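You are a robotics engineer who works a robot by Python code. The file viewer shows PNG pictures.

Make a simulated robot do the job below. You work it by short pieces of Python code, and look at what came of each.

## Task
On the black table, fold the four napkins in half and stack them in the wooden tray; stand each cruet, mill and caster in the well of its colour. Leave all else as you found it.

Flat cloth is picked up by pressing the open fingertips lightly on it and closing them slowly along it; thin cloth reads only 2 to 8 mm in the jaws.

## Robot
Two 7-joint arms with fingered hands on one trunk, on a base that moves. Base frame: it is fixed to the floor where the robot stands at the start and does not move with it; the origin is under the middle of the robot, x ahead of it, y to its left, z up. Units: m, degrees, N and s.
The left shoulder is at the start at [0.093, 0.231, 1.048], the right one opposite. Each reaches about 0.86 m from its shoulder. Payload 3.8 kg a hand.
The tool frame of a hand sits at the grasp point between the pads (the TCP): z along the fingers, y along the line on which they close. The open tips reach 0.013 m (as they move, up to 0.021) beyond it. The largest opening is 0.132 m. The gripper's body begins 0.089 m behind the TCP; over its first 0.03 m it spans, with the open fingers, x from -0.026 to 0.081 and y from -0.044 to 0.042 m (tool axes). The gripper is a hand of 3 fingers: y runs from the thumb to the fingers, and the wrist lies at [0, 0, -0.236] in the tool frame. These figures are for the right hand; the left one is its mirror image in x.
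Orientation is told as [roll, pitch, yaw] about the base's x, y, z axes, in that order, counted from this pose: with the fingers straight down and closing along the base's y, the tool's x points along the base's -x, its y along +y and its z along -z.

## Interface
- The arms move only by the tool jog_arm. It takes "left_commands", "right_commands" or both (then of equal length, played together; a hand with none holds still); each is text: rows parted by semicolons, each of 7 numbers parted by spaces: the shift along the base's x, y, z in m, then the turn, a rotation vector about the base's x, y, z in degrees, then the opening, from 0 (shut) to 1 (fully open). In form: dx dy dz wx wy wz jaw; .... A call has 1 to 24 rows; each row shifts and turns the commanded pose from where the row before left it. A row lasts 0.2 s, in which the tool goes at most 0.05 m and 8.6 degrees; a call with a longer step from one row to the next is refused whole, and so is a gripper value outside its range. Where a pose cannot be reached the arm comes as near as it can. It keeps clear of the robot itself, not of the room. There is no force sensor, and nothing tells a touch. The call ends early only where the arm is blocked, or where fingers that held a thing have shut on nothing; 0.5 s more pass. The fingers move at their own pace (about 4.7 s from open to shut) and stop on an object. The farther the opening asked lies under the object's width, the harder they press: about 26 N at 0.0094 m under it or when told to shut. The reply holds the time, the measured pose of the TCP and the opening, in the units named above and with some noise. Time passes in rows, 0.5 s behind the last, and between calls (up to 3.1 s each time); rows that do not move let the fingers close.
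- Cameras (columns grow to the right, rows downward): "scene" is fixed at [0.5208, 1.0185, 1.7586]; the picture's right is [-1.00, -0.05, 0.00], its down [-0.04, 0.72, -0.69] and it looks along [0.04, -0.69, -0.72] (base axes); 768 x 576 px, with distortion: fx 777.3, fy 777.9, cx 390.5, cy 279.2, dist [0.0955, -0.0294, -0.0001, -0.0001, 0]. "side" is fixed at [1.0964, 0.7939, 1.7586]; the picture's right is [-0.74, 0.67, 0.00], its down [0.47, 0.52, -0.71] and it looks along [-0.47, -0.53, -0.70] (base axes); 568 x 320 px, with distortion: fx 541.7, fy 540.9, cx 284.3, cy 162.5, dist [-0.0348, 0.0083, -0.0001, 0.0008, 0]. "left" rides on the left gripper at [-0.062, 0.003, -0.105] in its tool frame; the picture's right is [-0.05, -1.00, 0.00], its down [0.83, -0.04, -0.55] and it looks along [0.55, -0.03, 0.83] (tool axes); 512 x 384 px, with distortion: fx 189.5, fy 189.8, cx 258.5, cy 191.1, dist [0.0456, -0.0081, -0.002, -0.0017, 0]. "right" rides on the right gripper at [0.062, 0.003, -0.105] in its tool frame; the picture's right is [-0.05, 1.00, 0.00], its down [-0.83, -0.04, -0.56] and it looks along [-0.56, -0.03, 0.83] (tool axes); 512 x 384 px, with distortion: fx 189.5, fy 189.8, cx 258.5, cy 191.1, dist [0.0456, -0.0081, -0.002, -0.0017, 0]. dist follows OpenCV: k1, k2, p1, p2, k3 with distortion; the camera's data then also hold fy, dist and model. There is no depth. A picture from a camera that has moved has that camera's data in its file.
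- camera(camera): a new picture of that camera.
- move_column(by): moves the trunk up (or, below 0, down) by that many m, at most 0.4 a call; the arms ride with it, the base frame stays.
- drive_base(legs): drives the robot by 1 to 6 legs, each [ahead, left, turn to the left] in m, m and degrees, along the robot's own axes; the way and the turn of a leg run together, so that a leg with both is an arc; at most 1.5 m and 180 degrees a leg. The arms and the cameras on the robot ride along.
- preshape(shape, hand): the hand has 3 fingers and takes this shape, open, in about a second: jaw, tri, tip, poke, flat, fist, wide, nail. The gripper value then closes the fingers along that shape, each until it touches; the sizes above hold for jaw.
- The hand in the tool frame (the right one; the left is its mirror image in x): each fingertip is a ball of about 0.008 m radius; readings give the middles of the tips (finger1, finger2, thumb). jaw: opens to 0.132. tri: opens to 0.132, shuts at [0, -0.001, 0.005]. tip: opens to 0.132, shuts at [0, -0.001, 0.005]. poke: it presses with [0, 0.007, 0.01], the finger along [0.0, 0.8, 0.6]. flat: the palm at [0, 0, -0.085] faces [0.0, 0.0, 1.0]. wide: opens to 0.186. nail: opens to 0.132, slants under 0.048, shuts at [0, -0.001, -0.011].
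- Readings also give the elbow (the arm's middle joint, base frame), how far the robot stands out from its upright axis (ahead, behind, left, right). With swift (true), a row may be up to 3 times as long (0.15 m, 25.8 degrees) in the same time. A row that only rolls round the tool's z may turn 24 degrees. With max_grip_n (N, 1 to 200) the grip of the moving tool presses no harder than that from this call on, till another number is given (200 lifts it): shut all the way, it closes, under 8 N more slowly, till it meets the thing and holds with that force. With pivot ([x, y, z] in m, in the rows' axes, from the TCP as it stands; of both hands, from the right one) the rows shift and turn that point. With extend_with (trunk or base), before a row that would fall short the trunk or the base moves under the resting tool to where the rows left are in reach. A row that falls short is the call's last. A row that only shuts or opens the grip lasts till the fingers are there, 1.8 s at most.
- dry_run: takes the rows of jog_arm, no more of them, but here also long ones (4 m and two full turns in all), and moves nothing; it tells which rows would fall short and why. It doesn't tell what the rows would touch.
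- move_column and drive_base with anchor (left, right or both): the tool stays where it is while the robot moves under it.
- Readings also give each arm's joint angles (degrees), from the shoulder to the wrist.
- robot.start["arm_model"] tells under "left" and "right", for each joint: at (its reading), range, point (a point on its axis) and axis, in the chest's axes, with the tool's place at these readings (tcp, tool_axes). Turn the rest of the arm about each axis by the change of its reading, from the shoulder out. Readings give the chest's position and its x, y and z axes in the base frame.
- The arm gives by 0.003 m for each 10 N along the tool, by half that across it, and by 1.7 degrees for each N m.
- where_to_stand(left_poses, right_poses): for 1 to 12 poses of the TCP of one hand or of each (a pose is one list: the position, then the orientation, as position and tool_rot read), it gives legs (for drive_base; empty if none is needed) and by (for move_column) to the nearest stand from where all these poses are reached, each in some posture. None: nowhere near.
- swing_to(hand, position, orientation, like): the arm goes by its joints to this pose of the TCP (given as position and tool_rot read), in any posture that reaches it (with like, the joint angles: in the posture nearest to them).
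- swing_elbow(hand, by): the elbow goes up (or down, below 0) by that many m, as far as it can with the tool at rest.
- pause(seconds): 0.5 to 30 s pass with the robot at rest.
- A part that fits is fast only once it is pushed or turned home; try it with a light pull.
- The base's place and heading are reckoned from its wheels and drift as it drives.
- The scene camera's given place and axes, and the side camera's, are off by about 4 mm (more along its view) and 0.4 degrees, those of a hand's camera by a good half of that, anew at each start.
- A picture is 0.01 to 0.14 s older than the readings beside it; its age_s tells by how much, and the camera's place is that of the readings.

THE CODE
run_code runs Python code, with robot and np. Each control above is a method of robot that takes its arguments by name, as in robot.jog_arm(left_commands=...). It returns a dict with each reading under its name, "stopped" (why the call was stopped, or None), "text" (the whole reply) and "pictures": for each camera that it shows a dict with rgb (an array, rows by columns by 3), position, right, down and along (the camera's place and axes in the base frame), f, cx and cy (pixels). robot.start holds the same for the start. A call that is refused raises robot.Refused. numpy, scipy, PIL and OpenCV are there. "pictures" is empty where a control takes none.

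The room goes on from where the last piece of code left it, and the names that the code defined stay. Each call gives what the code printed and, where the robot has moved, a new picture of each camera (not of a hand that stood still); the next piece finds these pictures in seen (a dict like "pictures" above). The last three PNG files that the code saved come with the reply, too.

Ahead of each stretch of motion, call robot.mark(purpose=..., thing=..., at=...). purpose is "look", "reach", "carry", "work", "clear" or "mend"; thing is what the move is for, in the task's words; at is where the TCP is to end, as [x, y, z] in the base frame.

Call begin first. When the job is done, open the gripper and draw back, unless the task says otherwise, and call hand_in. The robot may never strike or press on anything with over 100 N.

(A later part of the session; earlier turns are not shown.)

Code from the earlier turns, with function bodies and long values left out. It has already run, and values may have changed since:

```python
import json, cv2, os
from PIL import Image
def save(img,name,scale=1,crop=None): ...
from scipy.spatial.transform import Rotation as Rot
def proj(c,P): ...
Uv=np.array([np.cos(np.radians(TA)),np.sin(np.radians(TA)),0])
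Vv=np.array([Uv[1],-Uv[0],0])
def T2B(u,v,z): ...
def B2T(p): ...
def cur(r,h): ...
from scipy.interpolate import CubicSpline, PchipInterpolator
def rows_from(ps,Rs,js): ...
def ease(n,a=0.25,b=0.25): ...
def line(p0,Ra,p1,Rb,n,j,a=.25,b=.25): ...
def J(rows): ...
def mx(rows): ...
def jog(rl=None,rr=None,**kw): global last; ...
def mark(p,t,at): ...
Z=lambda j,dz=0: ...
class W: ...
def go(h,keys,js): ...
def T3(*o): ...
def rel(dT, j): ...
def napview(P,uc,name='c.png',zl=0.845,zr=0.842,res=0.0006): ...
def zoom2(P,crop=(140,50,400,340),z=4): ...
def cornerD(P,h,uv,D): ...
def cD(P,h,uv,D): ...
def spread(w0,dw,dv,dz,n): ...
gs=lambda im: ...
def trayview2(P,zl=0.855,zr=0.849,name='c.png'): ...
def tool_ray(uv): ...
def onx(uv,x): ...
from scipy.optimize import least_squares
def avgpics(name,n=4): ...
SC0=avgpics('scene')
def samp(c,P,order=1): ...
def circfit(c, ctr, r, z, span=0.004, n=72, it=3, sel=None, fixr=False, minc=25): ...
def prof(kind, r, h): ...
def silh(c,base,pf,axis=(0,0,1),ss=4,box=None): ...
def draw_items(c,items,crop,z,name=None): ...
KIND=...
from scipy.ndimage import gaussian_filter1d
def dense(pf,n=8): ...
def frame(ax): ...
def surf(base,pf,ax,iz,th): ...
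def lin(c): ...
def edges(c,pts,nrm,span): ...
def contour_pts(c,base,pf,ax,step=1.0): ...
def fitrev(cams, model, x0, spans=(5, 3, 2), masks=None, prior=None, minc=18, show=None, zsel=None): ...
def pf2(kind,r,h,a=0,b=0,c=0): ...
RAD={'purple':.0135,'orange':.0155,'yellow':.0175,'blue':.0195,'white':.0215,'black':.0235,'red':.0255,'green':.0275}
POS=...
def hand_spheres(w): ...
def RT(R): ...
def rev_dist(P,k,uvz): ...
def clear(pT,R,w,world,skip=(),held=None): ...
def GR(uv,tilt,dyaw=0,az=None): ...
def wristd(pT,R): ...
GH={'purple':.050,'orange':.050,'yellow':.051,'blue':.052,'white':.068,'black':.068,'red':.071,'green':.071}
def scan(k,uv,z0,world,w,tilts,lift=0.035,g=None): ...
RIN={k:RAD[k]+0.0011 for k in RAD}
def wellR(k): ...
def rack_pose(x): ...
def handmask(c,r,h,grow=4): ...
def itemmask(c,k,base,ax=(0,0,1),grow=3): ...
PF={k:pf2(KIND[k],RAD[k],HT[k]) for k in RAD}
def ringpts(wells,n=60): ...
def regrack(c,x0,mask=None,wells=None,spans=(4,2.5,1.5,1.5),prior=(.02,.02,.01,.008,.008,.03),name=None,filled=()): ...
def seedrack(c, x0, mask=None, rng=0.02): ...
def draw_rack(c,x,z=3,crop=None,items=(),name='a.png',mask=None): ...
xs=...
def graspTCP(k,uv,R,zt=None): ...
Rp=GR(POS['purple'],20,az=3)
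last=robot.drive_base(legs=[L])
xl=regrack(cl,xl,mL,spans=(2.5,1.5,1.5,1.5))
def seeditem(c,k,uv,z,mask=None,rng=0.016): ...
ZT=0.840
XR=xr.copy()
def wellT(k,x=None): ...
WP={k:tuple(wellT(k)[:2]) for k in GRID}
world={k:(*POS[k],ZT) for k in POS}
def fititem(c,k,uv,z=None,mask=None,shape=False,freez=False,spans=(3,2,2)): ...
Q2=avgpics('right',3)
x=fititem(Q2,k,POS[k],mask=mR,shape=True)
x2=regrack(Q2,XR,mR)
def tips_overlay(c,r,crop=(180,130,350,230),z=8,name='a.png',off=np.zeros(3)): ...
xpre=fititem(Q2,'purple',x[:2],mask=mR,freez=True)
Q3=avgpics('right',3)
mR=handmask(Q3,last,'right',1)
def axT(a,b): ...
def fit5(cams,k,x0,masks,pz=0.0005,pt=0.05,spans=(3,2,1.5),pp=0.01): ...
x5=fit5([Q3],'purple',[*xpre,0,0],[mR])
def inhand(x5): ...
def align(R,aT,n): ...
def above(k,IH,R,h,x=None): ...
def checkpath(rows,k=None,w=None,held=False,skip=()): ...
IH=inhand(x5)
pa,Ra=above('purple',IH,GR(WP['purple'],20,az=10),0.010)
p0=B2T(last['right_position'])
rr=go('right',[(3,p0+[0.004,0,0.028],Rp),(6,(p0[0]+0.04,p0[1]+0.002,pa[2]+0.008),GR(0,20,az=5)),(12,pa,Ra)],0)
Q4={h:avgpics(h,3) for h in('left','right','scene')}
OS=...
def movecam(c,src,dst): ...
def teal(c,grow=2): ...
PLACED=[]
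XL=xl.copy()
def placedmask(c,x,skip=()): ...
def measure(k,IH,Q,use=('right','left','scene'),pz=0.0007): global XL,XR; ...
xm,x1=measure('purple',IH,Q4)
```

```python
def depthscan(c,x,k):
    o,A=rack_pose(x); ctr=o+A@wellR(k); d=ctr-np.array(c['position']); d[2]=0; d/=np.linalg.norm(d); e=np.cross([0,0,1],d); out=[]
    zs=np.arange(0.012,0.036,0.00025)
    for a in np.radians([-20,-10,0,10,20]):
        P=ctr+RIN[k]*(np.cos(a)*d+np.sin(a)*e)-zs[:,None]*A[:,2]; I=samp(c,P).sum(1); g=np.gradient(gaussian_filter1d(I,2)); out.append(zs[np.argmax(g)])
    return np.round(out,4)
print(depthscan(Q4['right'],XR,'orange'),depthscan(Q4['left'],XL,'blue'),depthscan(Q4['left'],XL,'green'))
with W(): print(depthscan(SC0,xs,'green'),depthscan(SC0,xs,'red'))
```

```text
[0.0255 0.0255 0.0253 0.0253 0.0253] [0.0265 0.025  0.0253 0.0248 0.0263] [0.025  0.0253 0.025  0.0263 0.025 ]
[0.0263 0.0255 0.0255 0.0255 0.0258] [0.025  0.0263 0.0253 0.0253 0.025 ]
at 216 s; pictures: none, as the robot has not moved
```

```python
def insert_rows(k,x,dz_list,fix_lean=False):
    # x: fitted foot pose; rows centre the foot, then lower it along the rack's normal to the given heights
    o,A=rack_pose(XR); p,R=cur(last,'right'); b=T2B(*x[:3]); a=axT(*x[3:]); a/=np.linalg.norm(a); bt=R.T@(b-p)
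    R1=align(R,R.T@a,A[:,2]) if fix_lean else R
    ps=[p]+[o+A@wellR(k)+np.array([0,0,h])-R1@bt for h in dz_list]; Rs=[R]+[R1]*len(dz_list)
    return rows_from(ps,Rs,[0]*len(dz_list))
rr=insert_rows('purple',xm,[0.006,0.0035,0.0005,-0.003,-0.008]); print(rr)
p_before=np.array(last['right_position']); jog(None,rr); print(B2T(last['right_position'])-B2T(p_before))
Q5={h:avgpics(h,2) for h in('left','right','scene')}
save(Q5['right']['rgb'],'a.png',6,(190,80,340,220));save(Q5['scene']['rgb'],'c.png',8,(120,220,230,310))
```

```text
['0.00113 0.00153 -0.00187 0.000 0.000 0.000 0.0000', '0.00000 0.00000 -0.00250 0.000 0.000 0.000 0.0000', '0.00000 0.00000 -0.00300 0.000 0.000 0.000 0.0000', '0.00000 0.00000 -0.00350 0.000 0.000 0.000 0.0000', '0.00000 0.00000 -0.00500 0.000 0.000 0.000 0.0000']
t 217.2 stopped None base [1.1023, 0.7705, -99.5] T [ 0.6577 -0.2648] chest [1.0925, 0.7246, 1.0292]
left [0.8602 0.2515 0.9901] rpy(T) [ -0.1  12.1 134.8] w 0.0871 q [144.5, 81.2, -90.9, 104.0, -66.0, 84.3, 97.7]
    tips [[-0.0125, 0.0522, 0.0048], [0.0123, 0.0518, 0.0049], [-0.0001, -0.0537, 0.0045]]
right [0.5304 0.3654 0.9253] rpy(T) [  0.6 -19.2   9.7] w 0.0216 q [125.4, 60.7, -75.5, 90.0, 88.7, -82.8, -41.0]
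    tips [[0.012, 0.0196, 0.0051], [-0.0123, 0.017, 0.0051], [0.0003, -0.0188, 0.004]]
[ 0.0003 -0.0019 -0.0156]
at 217 s; pictures: scene, right, side, a.png, c.png
```

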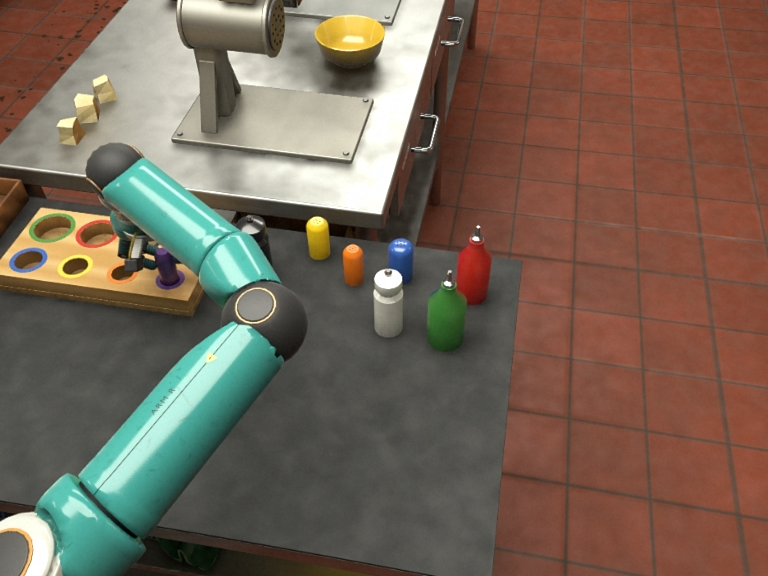

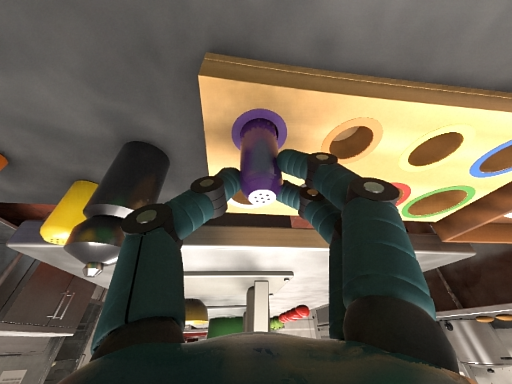

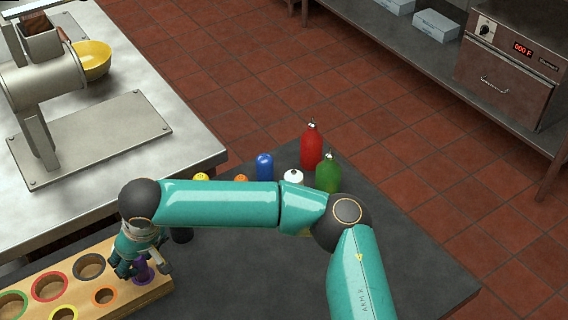

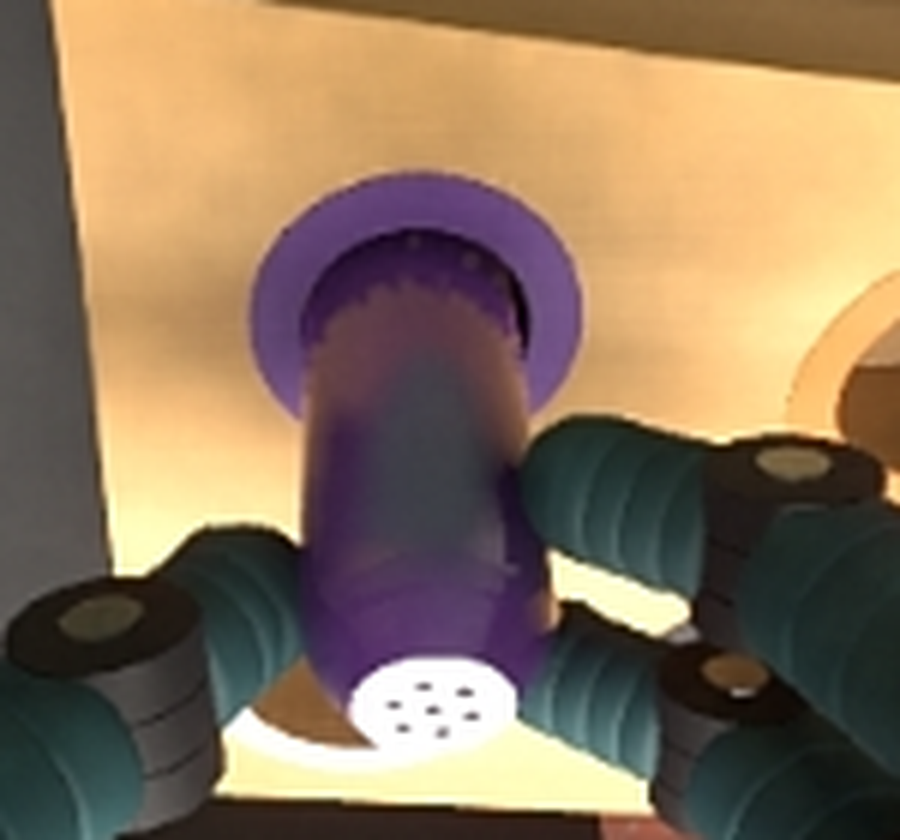

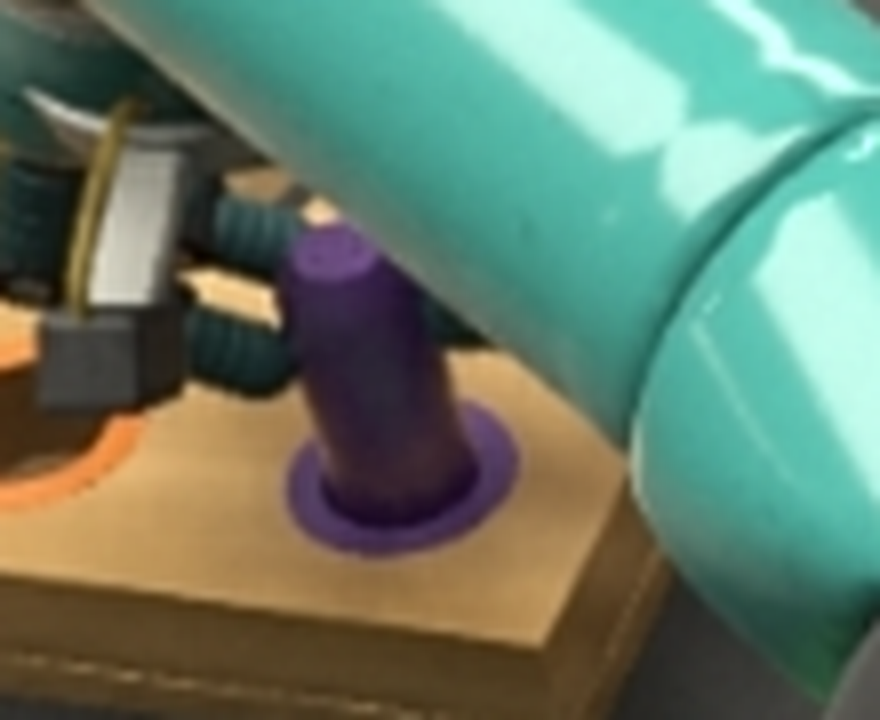

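```python
def finish(k,dz,wopen):
    j_=wopen/0.132; n=max(2,int(np.ceil(abs(dz)/0.007))); e=np.diff(ease(n,.2,.5))
    jog(None,[Z(0,dz*x) for x in e]); print('set down',B2T(last['right_position']))
    mark('clear',k+' '+KIND[k],np.array(last['right_position'])+[0,0,0.05])
    jog(None,[Z(j_)]); PLACED.append(k); world[k]=tuple(wellT(k)-[0,0,0.0255])
finish('purple',-0.0172,0.040)
k='green'; Rg=GR(POS[k],33,az=22); hp=graspTCP(k,POS[k],Rg)-RT(Rg)[:,2]*0.075; print(hp)
p0,R0c=cur(last,'right'); p0=B2T(p0); wg=2*RAD[k]+0.018
rr=go('right',[(3,p0+[-0.002,-0.012,0.04],R0c),(7,(0.44,0.295,0.995),GR(0,24,az=12)),(15,(0.19,0.27,1.005),GR(0,31,az=19)),(21,hp,Rg)],[0.04/0.132]*3+list(np.linspace(0.045,wg,8)/0.132)+[wg/0.132]*10)
print(mx(rr),checkpath(rr)); d=robot.dry_run(right_commands=J(rr)); print(d['text'][:200])
```

```text
t 218.0 stopped None base [1.1023, 0.7705, -99.5] T [ 0.6577 -0.2648] chest [1.0925, 0.7246, 1.0292]
left [0.8602 0.2515 0.9901] rpy(T) [ -0.2  12.1 134.8] w 0.0871 q [144.5, 81.2, -90.9, 104.0, -66.0, 84.3, 97.7]
    tips [[-0.0125, 0.0522, 0.0048], [0.0123, 0.0518, 0.0049], [-0.0001, -0.0537, 0.0045]]
right [0.5307 0.3657 0.9077] rpy(T) [  0.5 -19.3   9.8] w 0.0221 q [123.7, 60.6, -75.8, 91.1, 87.2, -81.3, -40.3]
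    tips [[0.012, 0.0196, 0.0051], [-0.0123, 0.017, 0.0051], [0.0003, -0.0188, 0.004]]
set down [0.5307 0.3657 0.9077]
t 219.1 stopped None base [1.1023, 0.7705, -99.5] T [ 0.6577 -0.2648] chest [1.0925, 0.7246, 1.0292]
left [0.8602 0.2515 0.9901] rpy(T) [ -0.1  12.1 134.8] w 0.0871 q [144.5, 81.2, -90.9, 104.0, -66.0, 84.3, 97.7]
    tips [[-0.0125, 0.0522, 0.0048], [0.0123, 0.0518, 0.0049], [-0.0001, -0.0537, 0.0045]]
right [0.5306 0.3655 0.9076] rpy(T) [  0.6 -19.2   9.8] w 0.0398 q [123.7, 60.7, -75.8, 91.1, 87.3, -81.3, -40.3]
    tips [[0.0114, 0.028, 0.0053], [-0.0116, 0.0279, 0.0052], [-0.0007, -0.0291, 0.0035]]
[0.0758 0.3154 0.9777]
(21, np.float64(0.0357), np.float64(1.72)) {'purple': 0.0076, 'green': 0.0376}
every row is in reach
right fingertips at the last pose, as now bent (base frame): [[0.456, 0.311, 0.967], [0.46, 0.291, 0.98], [0.402, 0.29, 0.974]]
at 219 s; pictures: scene, right, side
```

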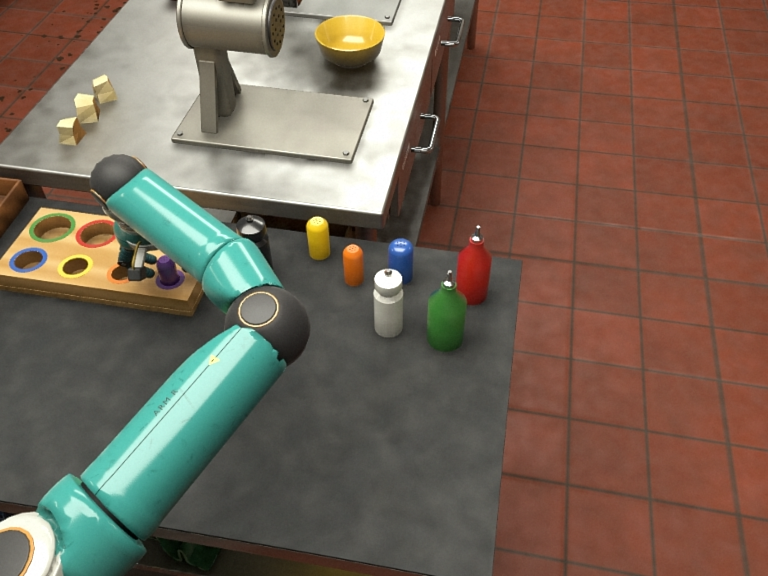

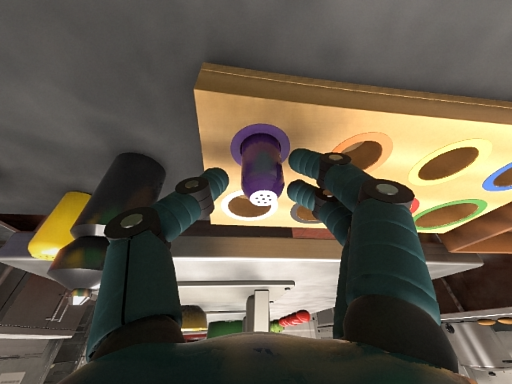

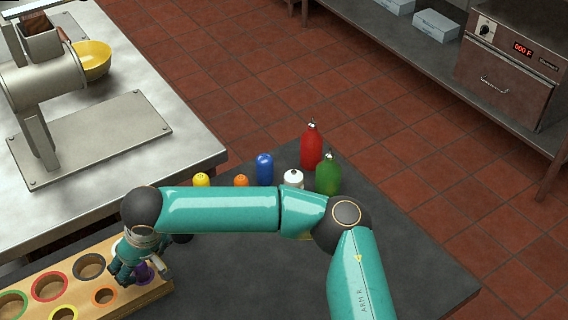

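```python
mark('reach','green cruet',T2B(*graspTCP(k,POS[k],Rg)))
jog(None,rr)
def look_item(k,shape=True,rng=0.008):
    c=avgpics('right',3); m=handmask(c,last,'right',2); uv=seeditem(c,k,POS[k],ZT,m,rng)
    x=fititem(c,k,uv,mask=m,shape=shape); print(k,np.round(x,4),'res',round(fitrev.res,2),len(fitrev.obs[0][0]))
    pf=pf2(KIND[k],*x[3:8]) if shape else PF[k]
    draw_rack(c,XR,4,(140,30,380,335),[(T2B(*x[:3]),pf)],'a.png',m) if False else draw_items(c,[(T2B(*x[:3]),pf)],(140,30,380,335),4,'a.png')
    return c,m,x
Q6,m6,x=look_item('green')
```

```text
t 223.8 stopped None base [1.1023, 0.7705, -99.5] T [ 0.6577 -0.2648] chest [1.0926, 0.7248, 1.0297]
left [0.8602 0.2514 0.9902] rpy(T) [ -0.2  12.1 134.8] w 0.0871 q [144.4, 81.2, -90.9, 104.1, -66.1, 84.2, 97.7]
    tips [[-0.0125, 0.0522, 0.0048], [0.0123, 0.0518, 0.0049], [-0.0001, -0.0537, 0.0045]]
right [0.0762 0.315  0.978 ] rpy(T) [ -0.2 -32.8  22. ] w 0.072 q [110.2, 105.6, -72.7, 64.8, 119.5, -73.6, -125.5]
    tips [[0.0119, 0.0444, 0.0058], [-0.0115, 0.0437, 0.0054], [0.0003, -0.0452, 0.0038]]
green [ 0.0928  0.3496  0.84    0.0274  0.1443  0.0016  0.0011 -0.0031] res 0.23 326
at 224 s; pictures: scene, right, side, a.png
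```

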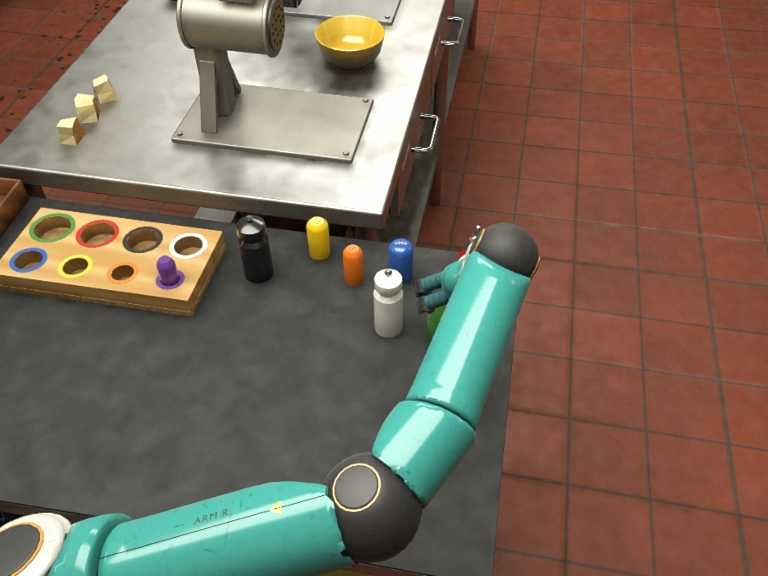

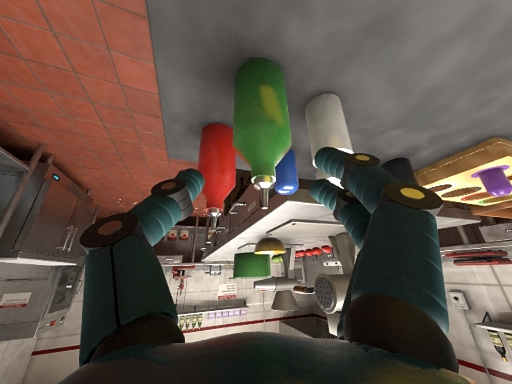

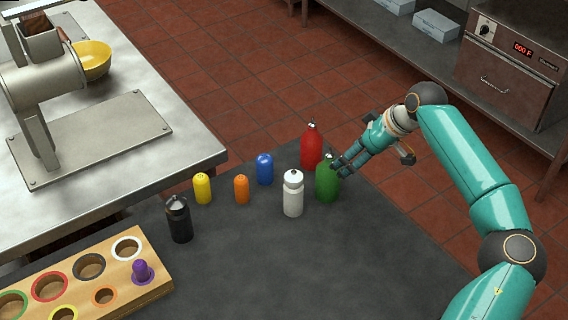

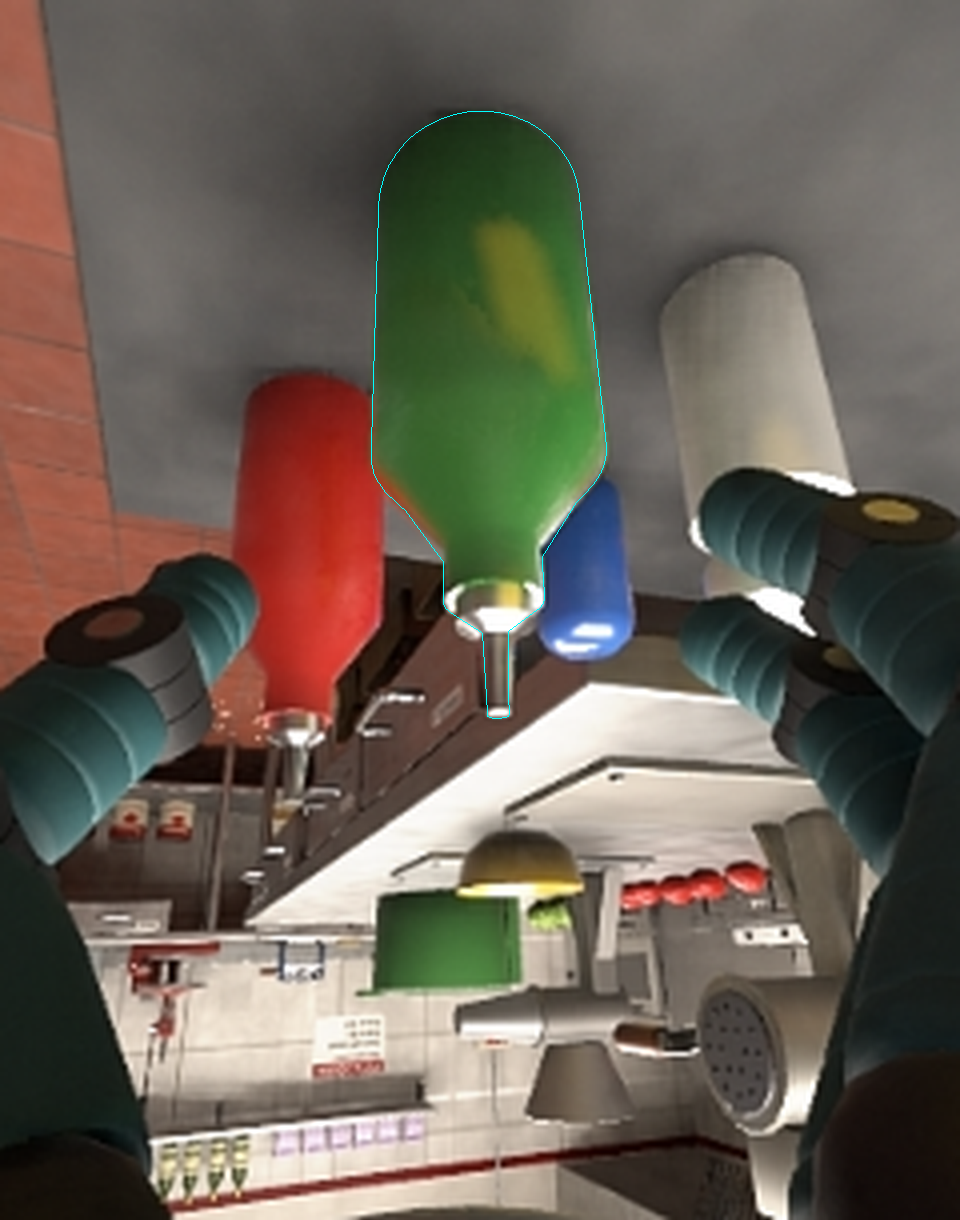

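```python
POS['green']=tuple(x[:2]); PF['green']=pf2('cruet',*x[3:8]); GH['green']=GH['red']=0.069
for kk in('red','white'):
    uv=seeditem(Q6,kk,(POS[kk][0],POS[kk][1]-0.005),ZT,m6,0.008); y=fititem(Q6,kk,uv,mask=m6,shape=True); print(kk,np.round(y,4),fitrev.res); POS[kk]=tuple(y[:2]); world[kk]=(*y[:2],ZT)
world['green']=(*POS['green'],ZT)
def descend(k,R,w):
    g=graspTCP(k,POS[k],R); a=cur(last,'right'); rr=line(a[0],a[1],T2B(*g),R,6,w/0.132,a=.25,b=.5); print(checkpath(rr)); return rr
rr=descend('green',Rg,wg)
jog(None,rr)
Q7,m7,x=look_item('green',rng=0.002)
p,R=cur(last,'right'); print('axis in tool frame',R.T@(T2B(x[0],x[1],ZT+GH[k])-p))
```

```text
red [ 0.0633  0.4467  0.84    0.0254  0.1416  0.0025  0.0014 -0.0014] 0.2191170898583863
white [ 0.1797  0.3563  0.84    0.0215  0.1156  0.0051 -0.0001  0.    ] 0.07031515120331466
{'white': 0.0149, 'green': 0.009}
t 225.4 stopped None base [1.1023, 0.7705, -99.5] T [ 0.6577 -0.2648] chest [1.0925, 0.7247, 1.0296]
left [0.8602 0.2515 0.9902] rpy(T) [ -0.2  12.1 134.8] w 0.0871 q [144.4, 81.2, -90.9, 104.1, -66.1, 84.2, 97.7]
    tips [[-0.0125, 0.0522, 0.0048], [0.0123, 0.0518, 0.0049], [-0.0001, -0.0537, 0.0045]]
right [0.0916 0.3471 0.9127] rpy(T) [ -0.3 -32.8  22.2] w 0.072 q [108.8, 101.5, -81.8, 65.4, 123.5, -62.7, -126.9]
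    tips [[0.0119, 0.0444, 0.0058], [-0.0115, 0.0437, 0.0054], [0.0003, -0.0452, 0.0038]]
green [ 0.0933  0.3493  0.84    0.0268  0.1461 -0.0019  0.0007 -0.0048] res 0.45 513
axis in tool frame [-0.0002  0.0007  0.0045]
at 225 s; pictures: scene, right, side, a.png
```

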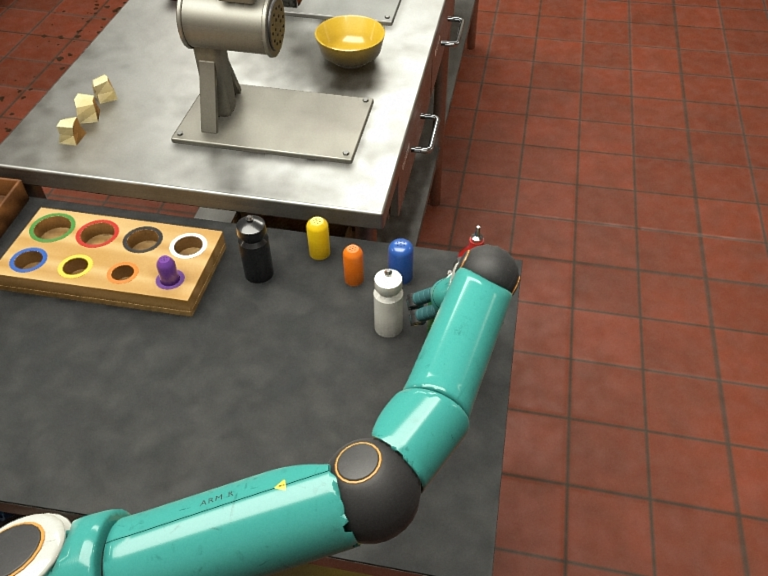

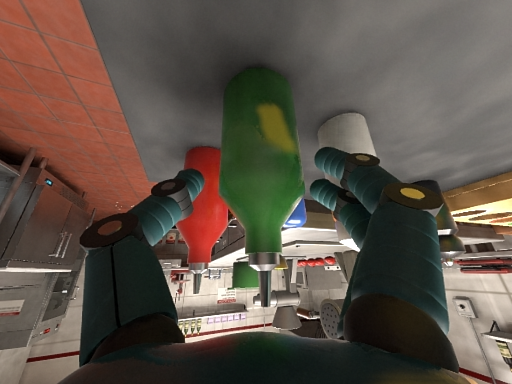

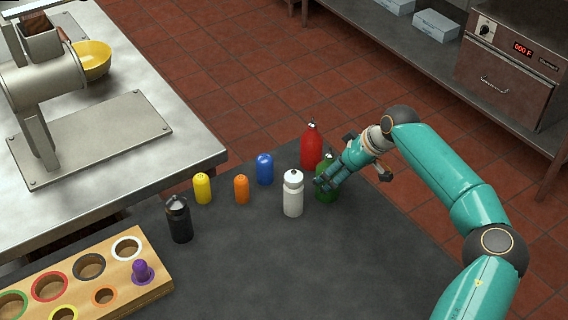

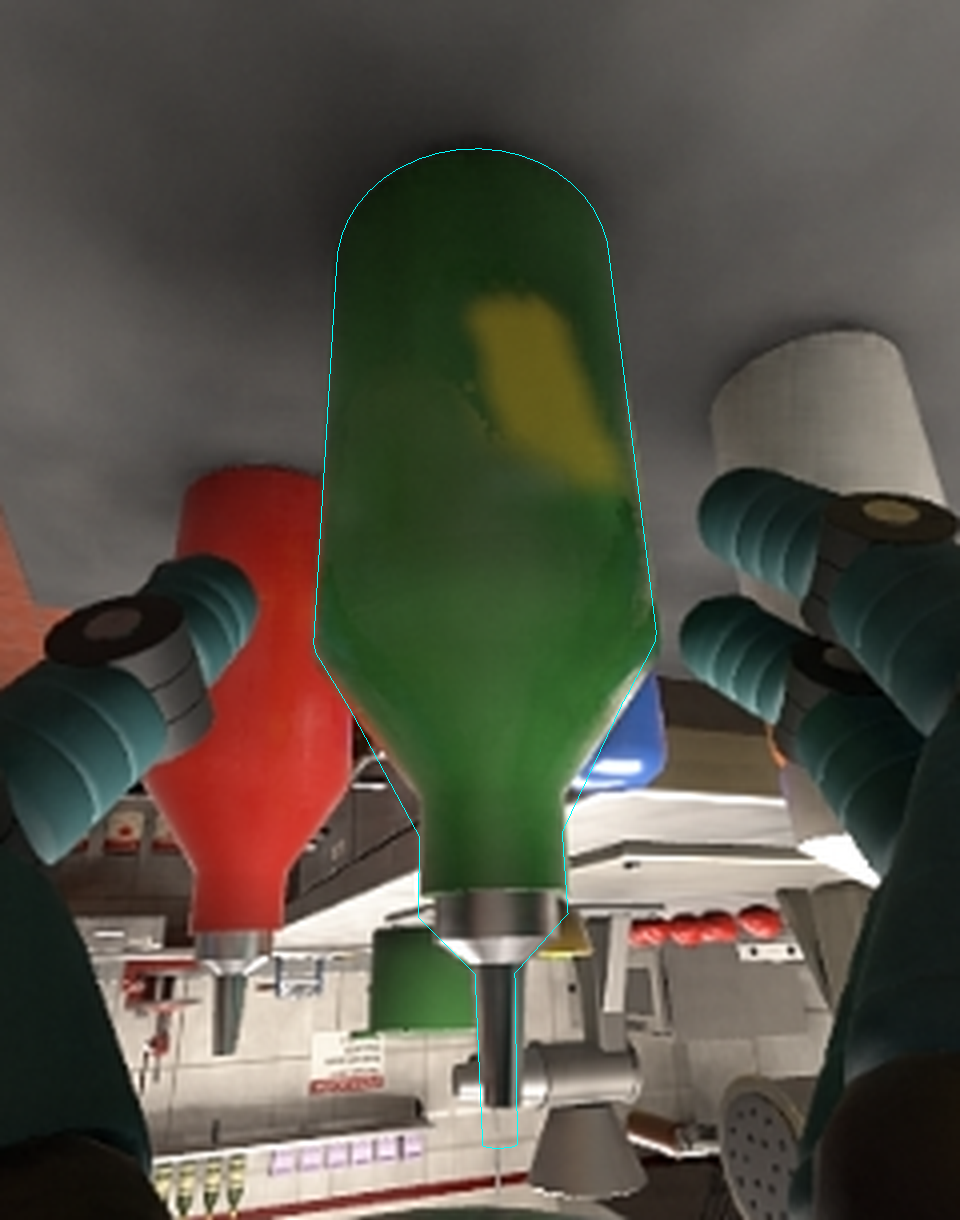

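```python
mark('reach','green cruet',np.array(last['right_position']))
def pfc(r,h1,h2,rn,h3,h5,H): return [(r-0.001,0),(r,0.001),(r,h1),(rn,h2),(rn,h3),(0.0035,h5),(0.0024,H)]
x0=[0.093,0.35,0.839,0.093,0.35,0.838,0.0275,0.081,0.105,0.0108,0.122,0.127,0.143]
y=fitrev([Q6,Q7],lambda y:[(T2B(*y[:3]),pfc(*y[6:]),(0,0,1)),(T2B(*y[3:6]),pfc(*y[6:]),(0,0,1))],x0,spans=(5,3,2,2),masks=[m6,m7],prior=[.01]*6+[.00005]+[.005]*6); print(np.round(y,4),fitrev.res)
PF['green']=pfc(*y[6:]); xpre=y[3:6]
Image.fromarray(np.hstack([draw_items(Q6,[(T2B(*y[:3]),PF['green'])],(200,40,330,330),4),draw_items(Q7,[(T2B(*y[3:6]),PF['green'])],(200,40,330,330),4)])).save('b.png')
def grip(k,Qpre,xpre,F=8):
    a=fit5([Qpre],k,[*xpre,0,0],[handmask(Qpre,last,'right',1)]); print('pre ',np.round(a,4),round(fitrev.res,2))
    jog(None,[Z(0)],max_grip_n=F)
    c=avgpics('right',3); m=handmask(c,last,'right',1); x5=fit5([c],k,a,[m]); print('post',np.round(x5,4),round(fitrev.res,2))
    draw_items(c,[(T2B(*x5[:3]),PF[k],axT(*x5[3:]))],(170,40,350,335),4,'a.png'); return x5
x5=grip('green',Q7,xpre,10)
```

```text
[0.0849 0.3297 0.8677 0.0882 0.3358 0.8564 0.0234 0.0707 0.0907 0.0092 0.1016 0.1103 0.1235] 0.2806326141680511
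pre  [0.0878 0.3355 0.8566 0.0101 0.017 ] 0.33
t 227.0 stopped None base [1.1022, 0.7705, -99.5] T [ 0.6576 -0.2647] chest [1.0924, 0.7246, 1.0296]
left [0.8601 0.2515 0.9901] rpy(T) [ -0.1  12.1 134.8] w 0.0871 q [144.4, 81.2, -90.9, 104.1, -66.1, 84.2, 97.7]
    tips [[-0.0125, 0.0522, 0.0048], [0.0123, 0.0518, 0.0049], [-0.0001, -0.0537, 0.0045]]
right [0.0916 0.3474 0.9122] rpy(T) [ -0.3 -32.8  22.2] w 0.0504 q [108.8, 101.4, -81.8, 65.4, 123.5, -62.7, -126.9]
    tips [[0.0125, 0.0328, 0.0057], [-0.0115, 0.0345, 0.0048], [-0.0006, -0.0326, 0.0044]]
post [0.0865 0.3353 0.8567 0.0172 0.027 ] 0.29
at 227 s; pictures: scene, right, side, b.png, a.png
```

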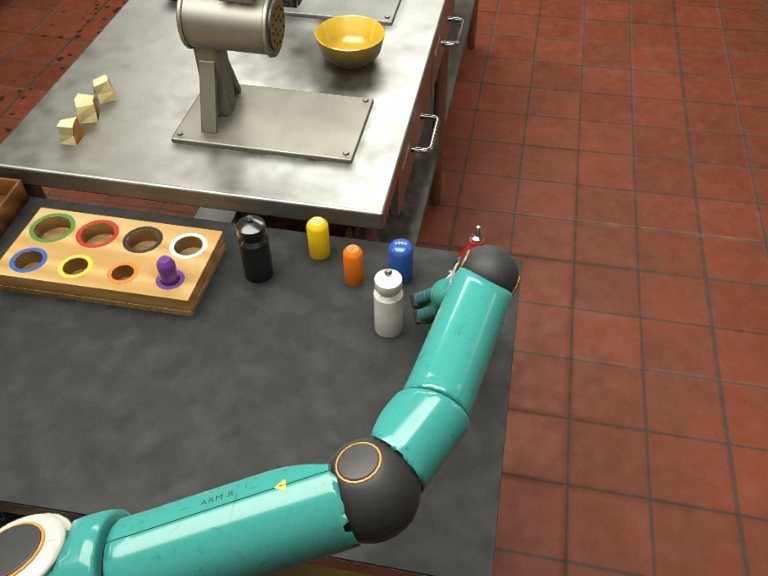

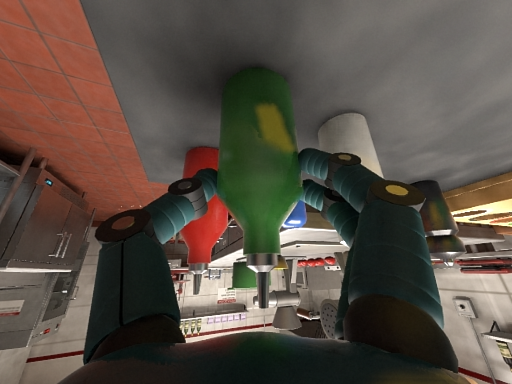

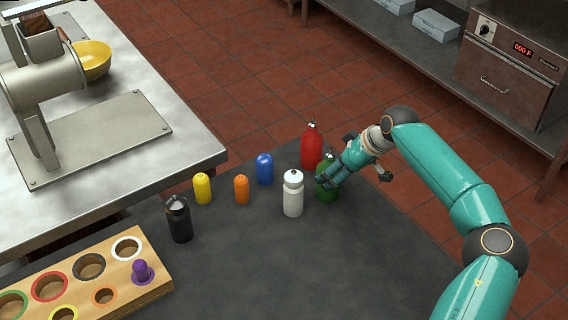

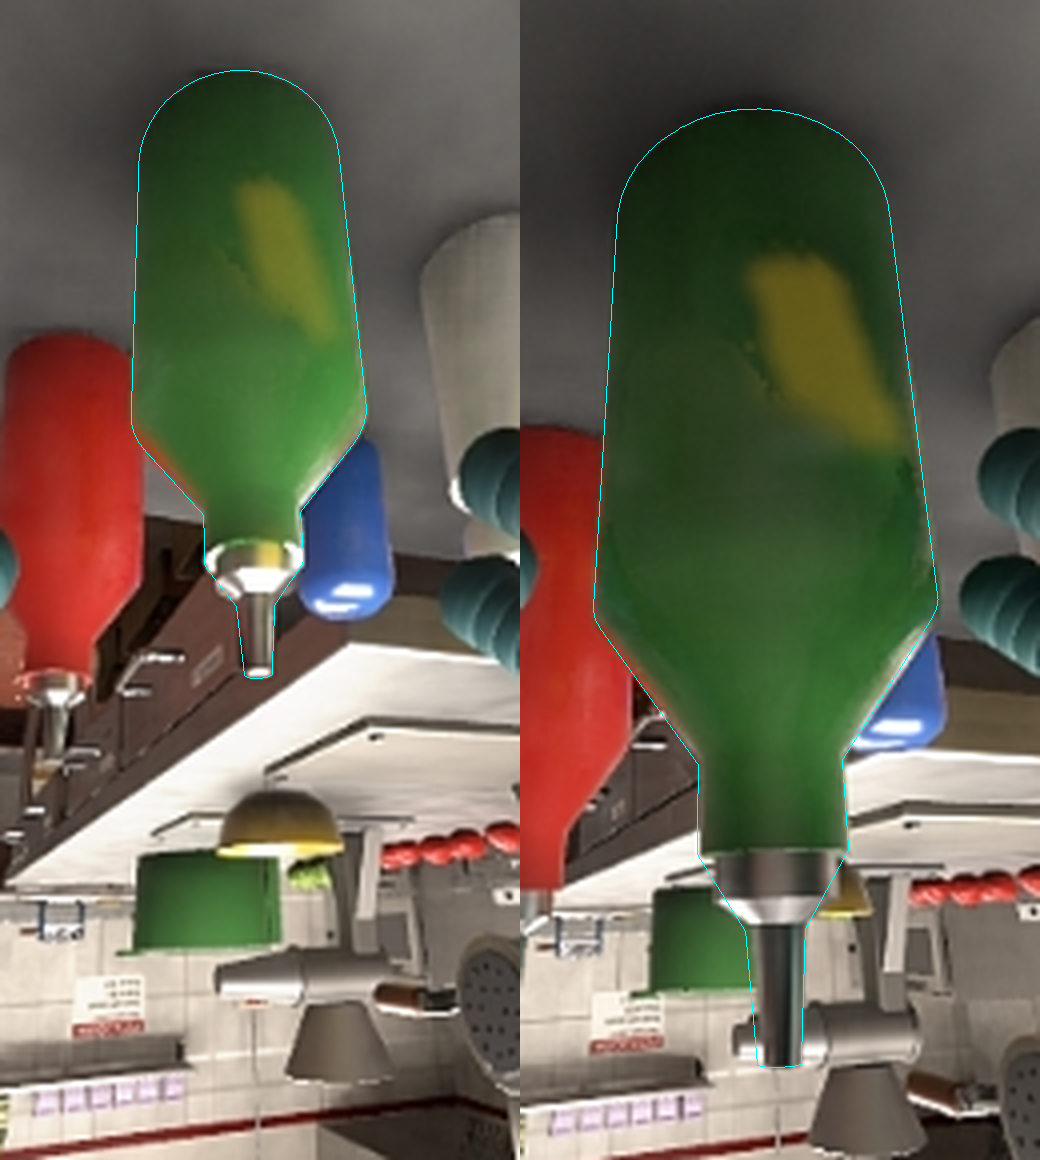

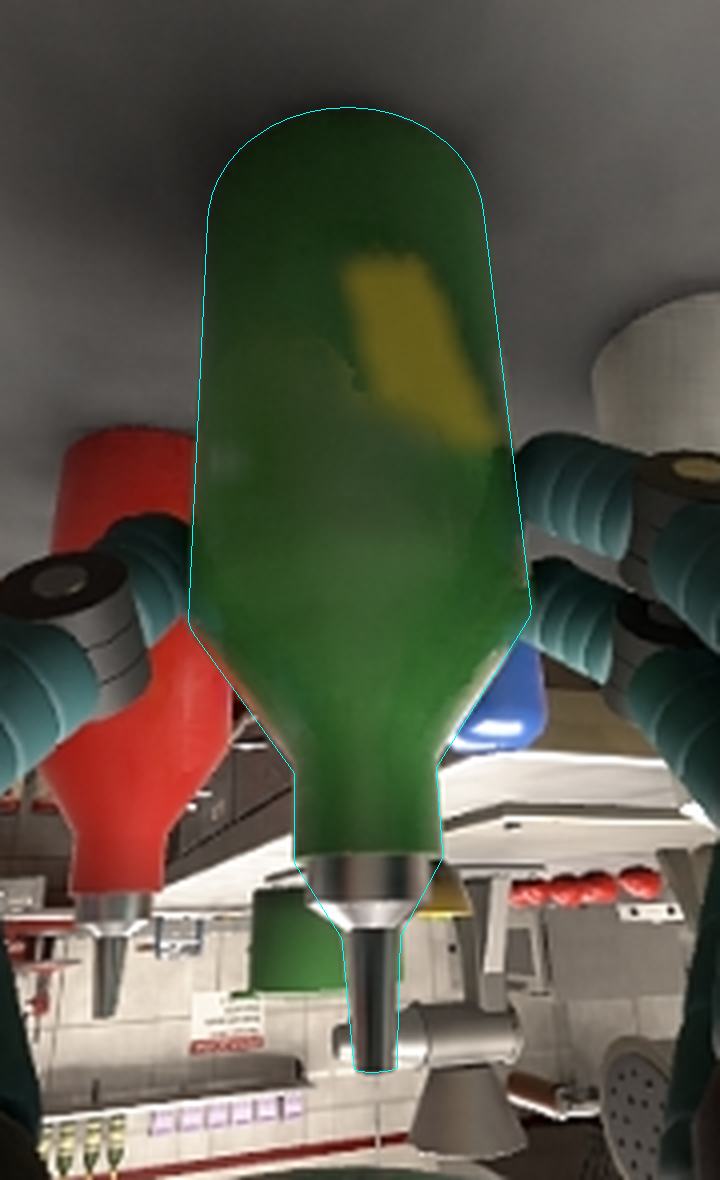

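```python
def rob(r,s): return np.sign(r)*s*np.sqrt(np.log1p((r/s)**2))
def fitrev(cams,model,x0,spans=(5,3,2),masks=None,prior=None,minc=18,zsel=None):
    x=np.array(x0,float)
    for sp in spans:
        obs=[]
        for i,c in enumerate(cams):
            b,pf,ax=model(x)[i]; iz,th,uv,n=contour_pts(c,b,pf,ax); e,con=edges(c,uv,n,sp); tgt=uv+n*e[:,None]
            H,Wd=c['rgb'].shape[:2]; ok=(con>minc)&(uv[:,0]>4)&(uv[:,1]>4)&(uv[:,0]<Wd-5)&(uv[:,1]<H-5)
            if masks is not None and masks[i] is not None:
                ok&=~masks[i][np.clip(uv[:,1].round().astype(int),0,H-1),np.clip(uv[:,0].round().astype(int),0,Wd-1)]
            if zsel is not None: ok&=zsel(dense(pf)[iz,1])
            obs.append((iz[ok],th[ok],tgt[ok],n[ok]))
        def f(y):
            M=model(y); r=[rob(np.einsum('ij,ij->i',proj(c,surf(*M[i],o[0],o[1]))-o[2],o[3]),0.4 if sp<3 else 1.5)*c.get('wt',1) for i,(c,o) in enumerate(zip(cams,obs)) if len(o[0])]
            if prior is not None: r.append((y-np.array(x0))/np.array(prior)*1.0)
            return np.concatenate(r)
        s=least_squares(f,x,x_scale=1e-3); x=s.x
    fitrev.obs=obs; fitrev.res=float(np.median(abs(s.fun)))
    return x
x0=[0.093,0.35,0.839,0.094,0.351,0.837,0.083,0.1065,0.0108,0.1195,0.1295,0.145]
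y=fitrev([Q6,Q7],lambda y:[(T2B(*y[:3]),pfc(0.0275,*y[6:]),(0,0,1)),(T2B(*y[3:6]),pfc(0.0275,*y[6:]),(0,0,1))],x0,spans=(5,3,2,2),masks=[m6,m7],prior=[.01]*6+[.005]*6); print(np.round(y,4),fitrev.res)
PF['green']=pfc(0.0275,*y[6:]); CRU=y[6:]
a=fit5([Q7],'green',[*y[3:6],0,0],[m7]); print('pre',np.round(a,4),fitrev.res)
Q8=avgpics('right',3); m8=handmask(Q8,last,'right',1); x5=fit5([Q8],'green',a,[m8]); print('post',np.round(x5,4),fitrev.res)
IH=inhand(x5); print(IH)
p0,R0c=cur(last,'right'); p0=B2T(p0)
pa,Ra=above('green',IH,GR(0,33,az=32),0.010); print(pa,wristd(pa,Ra))
rr=go('right',[(3,p0+[0.0,-0.012,0.018],R0c),(7,(0.125,0.275,0.96),GR(0,33,az=20)),(15,(0.43,0.255,0.975),GR(0,33,az=25)),(21,(0.66,0.33,0.975),GR(0,33,az=30)),(24,(0.735,0.41,0.965),Ra)],0)
print(mx(rr),checkpath(rr,'green',0.05,True))
```

```text
[0.0931 0.3505 0.8385 0.0943 0.3518 0.8371 0.0838 0.1063 0.0108 0.1196 0.1305 0.1452] 0.24502607105380855
pre [0.0939 0.3515 0.8372 0.0107 0.0125] 0.2891259062411294
post [0.0924 0.3516 0.8373 0.0145 0.0164] 0.24835097468201278
(array([ 0.0371, -0.0005,  0.0652]), array([-0.559 ,  0.0029, -0.8292]))
[0.7623 0.4432 0.9606] 0.5795682830163661
(24, np.float64(0.0465), np.float64(0.91)) {'white': 0.0235}
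at 227 s; pictures: none, as the robot has not moved
```

```python
rr=go('right',[(3,p0+[0.0,-0.016,0.02],R0c),(6,(0.13,0.28,0.957),GR(0,33,az=21)),(13,(0.43,0.26,0.975),GR(0,33,az=26)),(19,(0.675,0.345,0.975),GR(0,33,az=30)),(24,pa,Ra)],0)
print(mx(rr),checkpath(rr,'green',0.05,True))
d=robot.dry_run(right_commands=J(rr)); print(d['text'][:200])
if 'every row is in reach' in d['text'] and mx(rr)[1]<0.05:
    mark('carry','green cruet',T2B(*(pa-[0,0,0.035])))
    jog(None,rr)
    Q9={h:avgpics(h,3) for h in('left','right','scene')}
    xm,x1=measure('green',IH,Q9)
```

```text
(24, np.float64(0.051), np.float64(0.95)) {'white': 0.0236}
every row is in reach
right fingertips at the last pose, as now bent (base frame): [[1.112, 0.074, 0.95], [1.121, 0.056, 0.964], [1.055, 0.04, 0.958]]
at 227 s; pictures: scene, side
```

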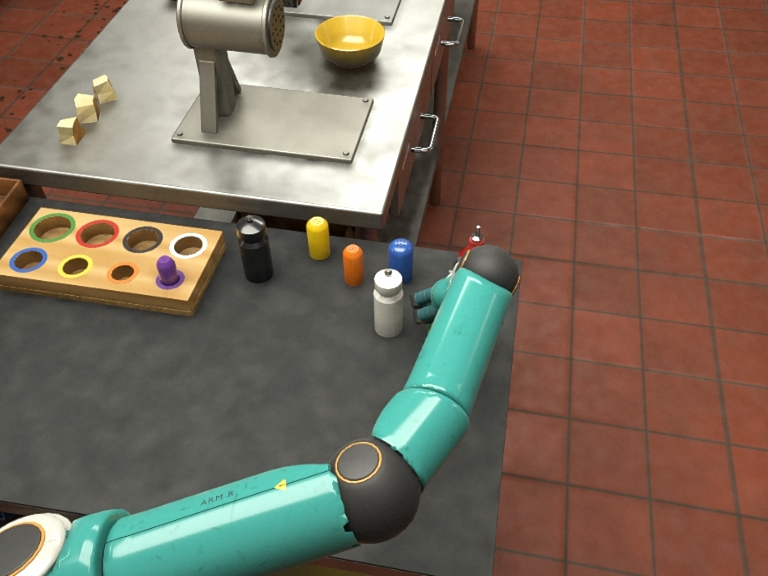

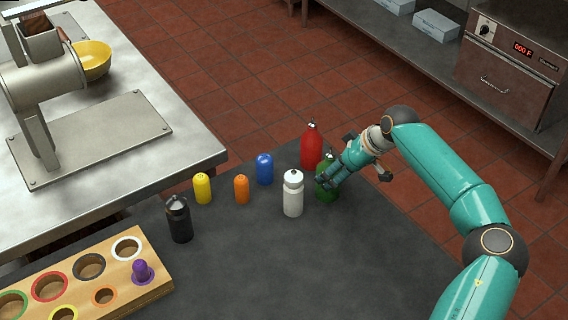

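```python
def path(keys,js,n=None,vmax=0.046,a=0.22,b=0.3):
    p0,R0_=cur(last,'right'); P=np.array([B2T(p0)]+[np.array(k[0],float) for k in keys]); Rs=[R0_]+[k[1] for k in keys]
    ang=[np.degrees(Rot.from_matrix(r1@r0.T).magnitude()) for r0,r1 in zip(Rs[:-1],Rs[1:])]
    t=np.r_[0,np.cumsum(np.hypot(np.linalg.norm(np.diff(P,axis=0),axis=1),np.array(ang)*0.003))]
    rv=np.array([Rot.from_matrix(r@R0_.T).as_rotvec() for r in Rs]); fp=PchipInterpolator(t,P); fr=PchipInterpolator(t,rv)
    tt=np.linspace(0,t[-1],400); s=np.r_[0,np.cumsum(np.hypot(np.linalg.norm(np.diff(fp(tt),axis=0),axis=1),np.degrees(np.linalg.norm(np.diff(fr(tt),axis=0),axis=1))*0.003))]
    for m in ([n] if n else range(6,25)):
        ti=np.interp(np.clip(ease(m,a,b),0,1)*s[-1],s,tt); jj=[js]*m if np.isscalar(js) else [js(x/t[-1]) for x in ti[1:]]
        rows=rows_from([T2B(*x) for x in fp(ti)],[Rot.from_rotvec(x).as_matrix()@R0_ for x in fr(ti)],jj); q_=mx(rows)
        if q_[1]<vmax and q_[2]<8.3: break
    return rows
def run(rr,purpose,thing,at,**kw):
    d=robot.dry_run(right_commands=J(rr)); q_=mx(rr)
    if 'every row is in reach' not in d['text'] or q_[1]>0.05 or q_[2]>8.6: print('NOT RUN',q_,d['text'][:500]); return False
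    mark(purpose,thing,at); jog(None,rr,**kw); return True
rr=path([(p0+[0.0,-0.016,0.02],R0c),((0.13,0.28,0.957),GR(0,33,az=21)),((0.43,0.26,0.975),GR(0,33,az=26)),((0.675,0.345,0.975),GR(0,33,az=30)),(pa,Ra)],0,vmax=0.049)
cp=checkpath(rr,'green',0.05,True); print(mx(rr),cp)
if min(cp.values())>0.012 and run(rr,'carry','green cruet',T2B(*(pa-[0,0,0.035]))):
    Q9={h:avgpics(h,3) for h in('left','right','scene')}
    xm,x1=measure('green',IH,Q9)
```

```text
(22, np.float64(0.0488), np.float64(0.98)) {'white': 0.0237}
t 231.9 stopped None base [1.1022, 0.7705, -99.5] T [ 0.6576 -0.2647] chest [1.0924, 0.7246, 1.0304]
left [0.8601 0.2517 0.99  ] rpy(T) [ -0.1  12.1 134.8] w 0.0871 q [144.3, 81.1, -90.9, 104.1, -66.1, 84.1, 97.7]
    tips [[-0.0125, 0.0522, 0.0048], [0.0123, 0.0518, 0.0049], [-0.0001, -0.0537, 0.0045]]
right [0.7625 0.4433 0.9606] rpy(T) [  0.2 -34.2  31.9] w 0.0492 q [130.4, 27.1, -72.4, 54.0, 81.7, -68.7, -63.7]
    tips [[0.012, 0.0327, 0.0064], [-0.0115, 0.0345, 0.0048], [-0.0006, -0.0326, 0.0044]]
rack R [ 0.5339  0.3646  0.877  -0.0043  0.0078  0.0166] (180, 0.167)
rack L [ 0.5315  0.3627  0.8786  0.0001 -0.0052  0.0147] (492, 0.103)
carried            foot du,dv,dz mm [-1.21  2.03 10.93] lean deg [-0.57 -0.43] res 0.00 []
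right              foot du,dv,dz mm [-0.01  3.05 10.29] lean deg [-1.4 -1.9] res 0.30 [449]
right+left         foot du,dv,dz mm [ 0.09  3.19 10.19] lean deg [-1.53 -2.06] res 0.30 [450, 104]
right+scene        foot du,dv,dz mm [-0.01  3.1  10.28] lean deg [-1.42 -1.96] res 0.29 [452, 26]
right+left+scene   foot du,dv,dz mm [-0.01  3.07 10.26] lean deg [-1.36 -1.85] res 0.31 [448, 105, 26]
at 232 s; pictures: scene, right, side, a.png
```

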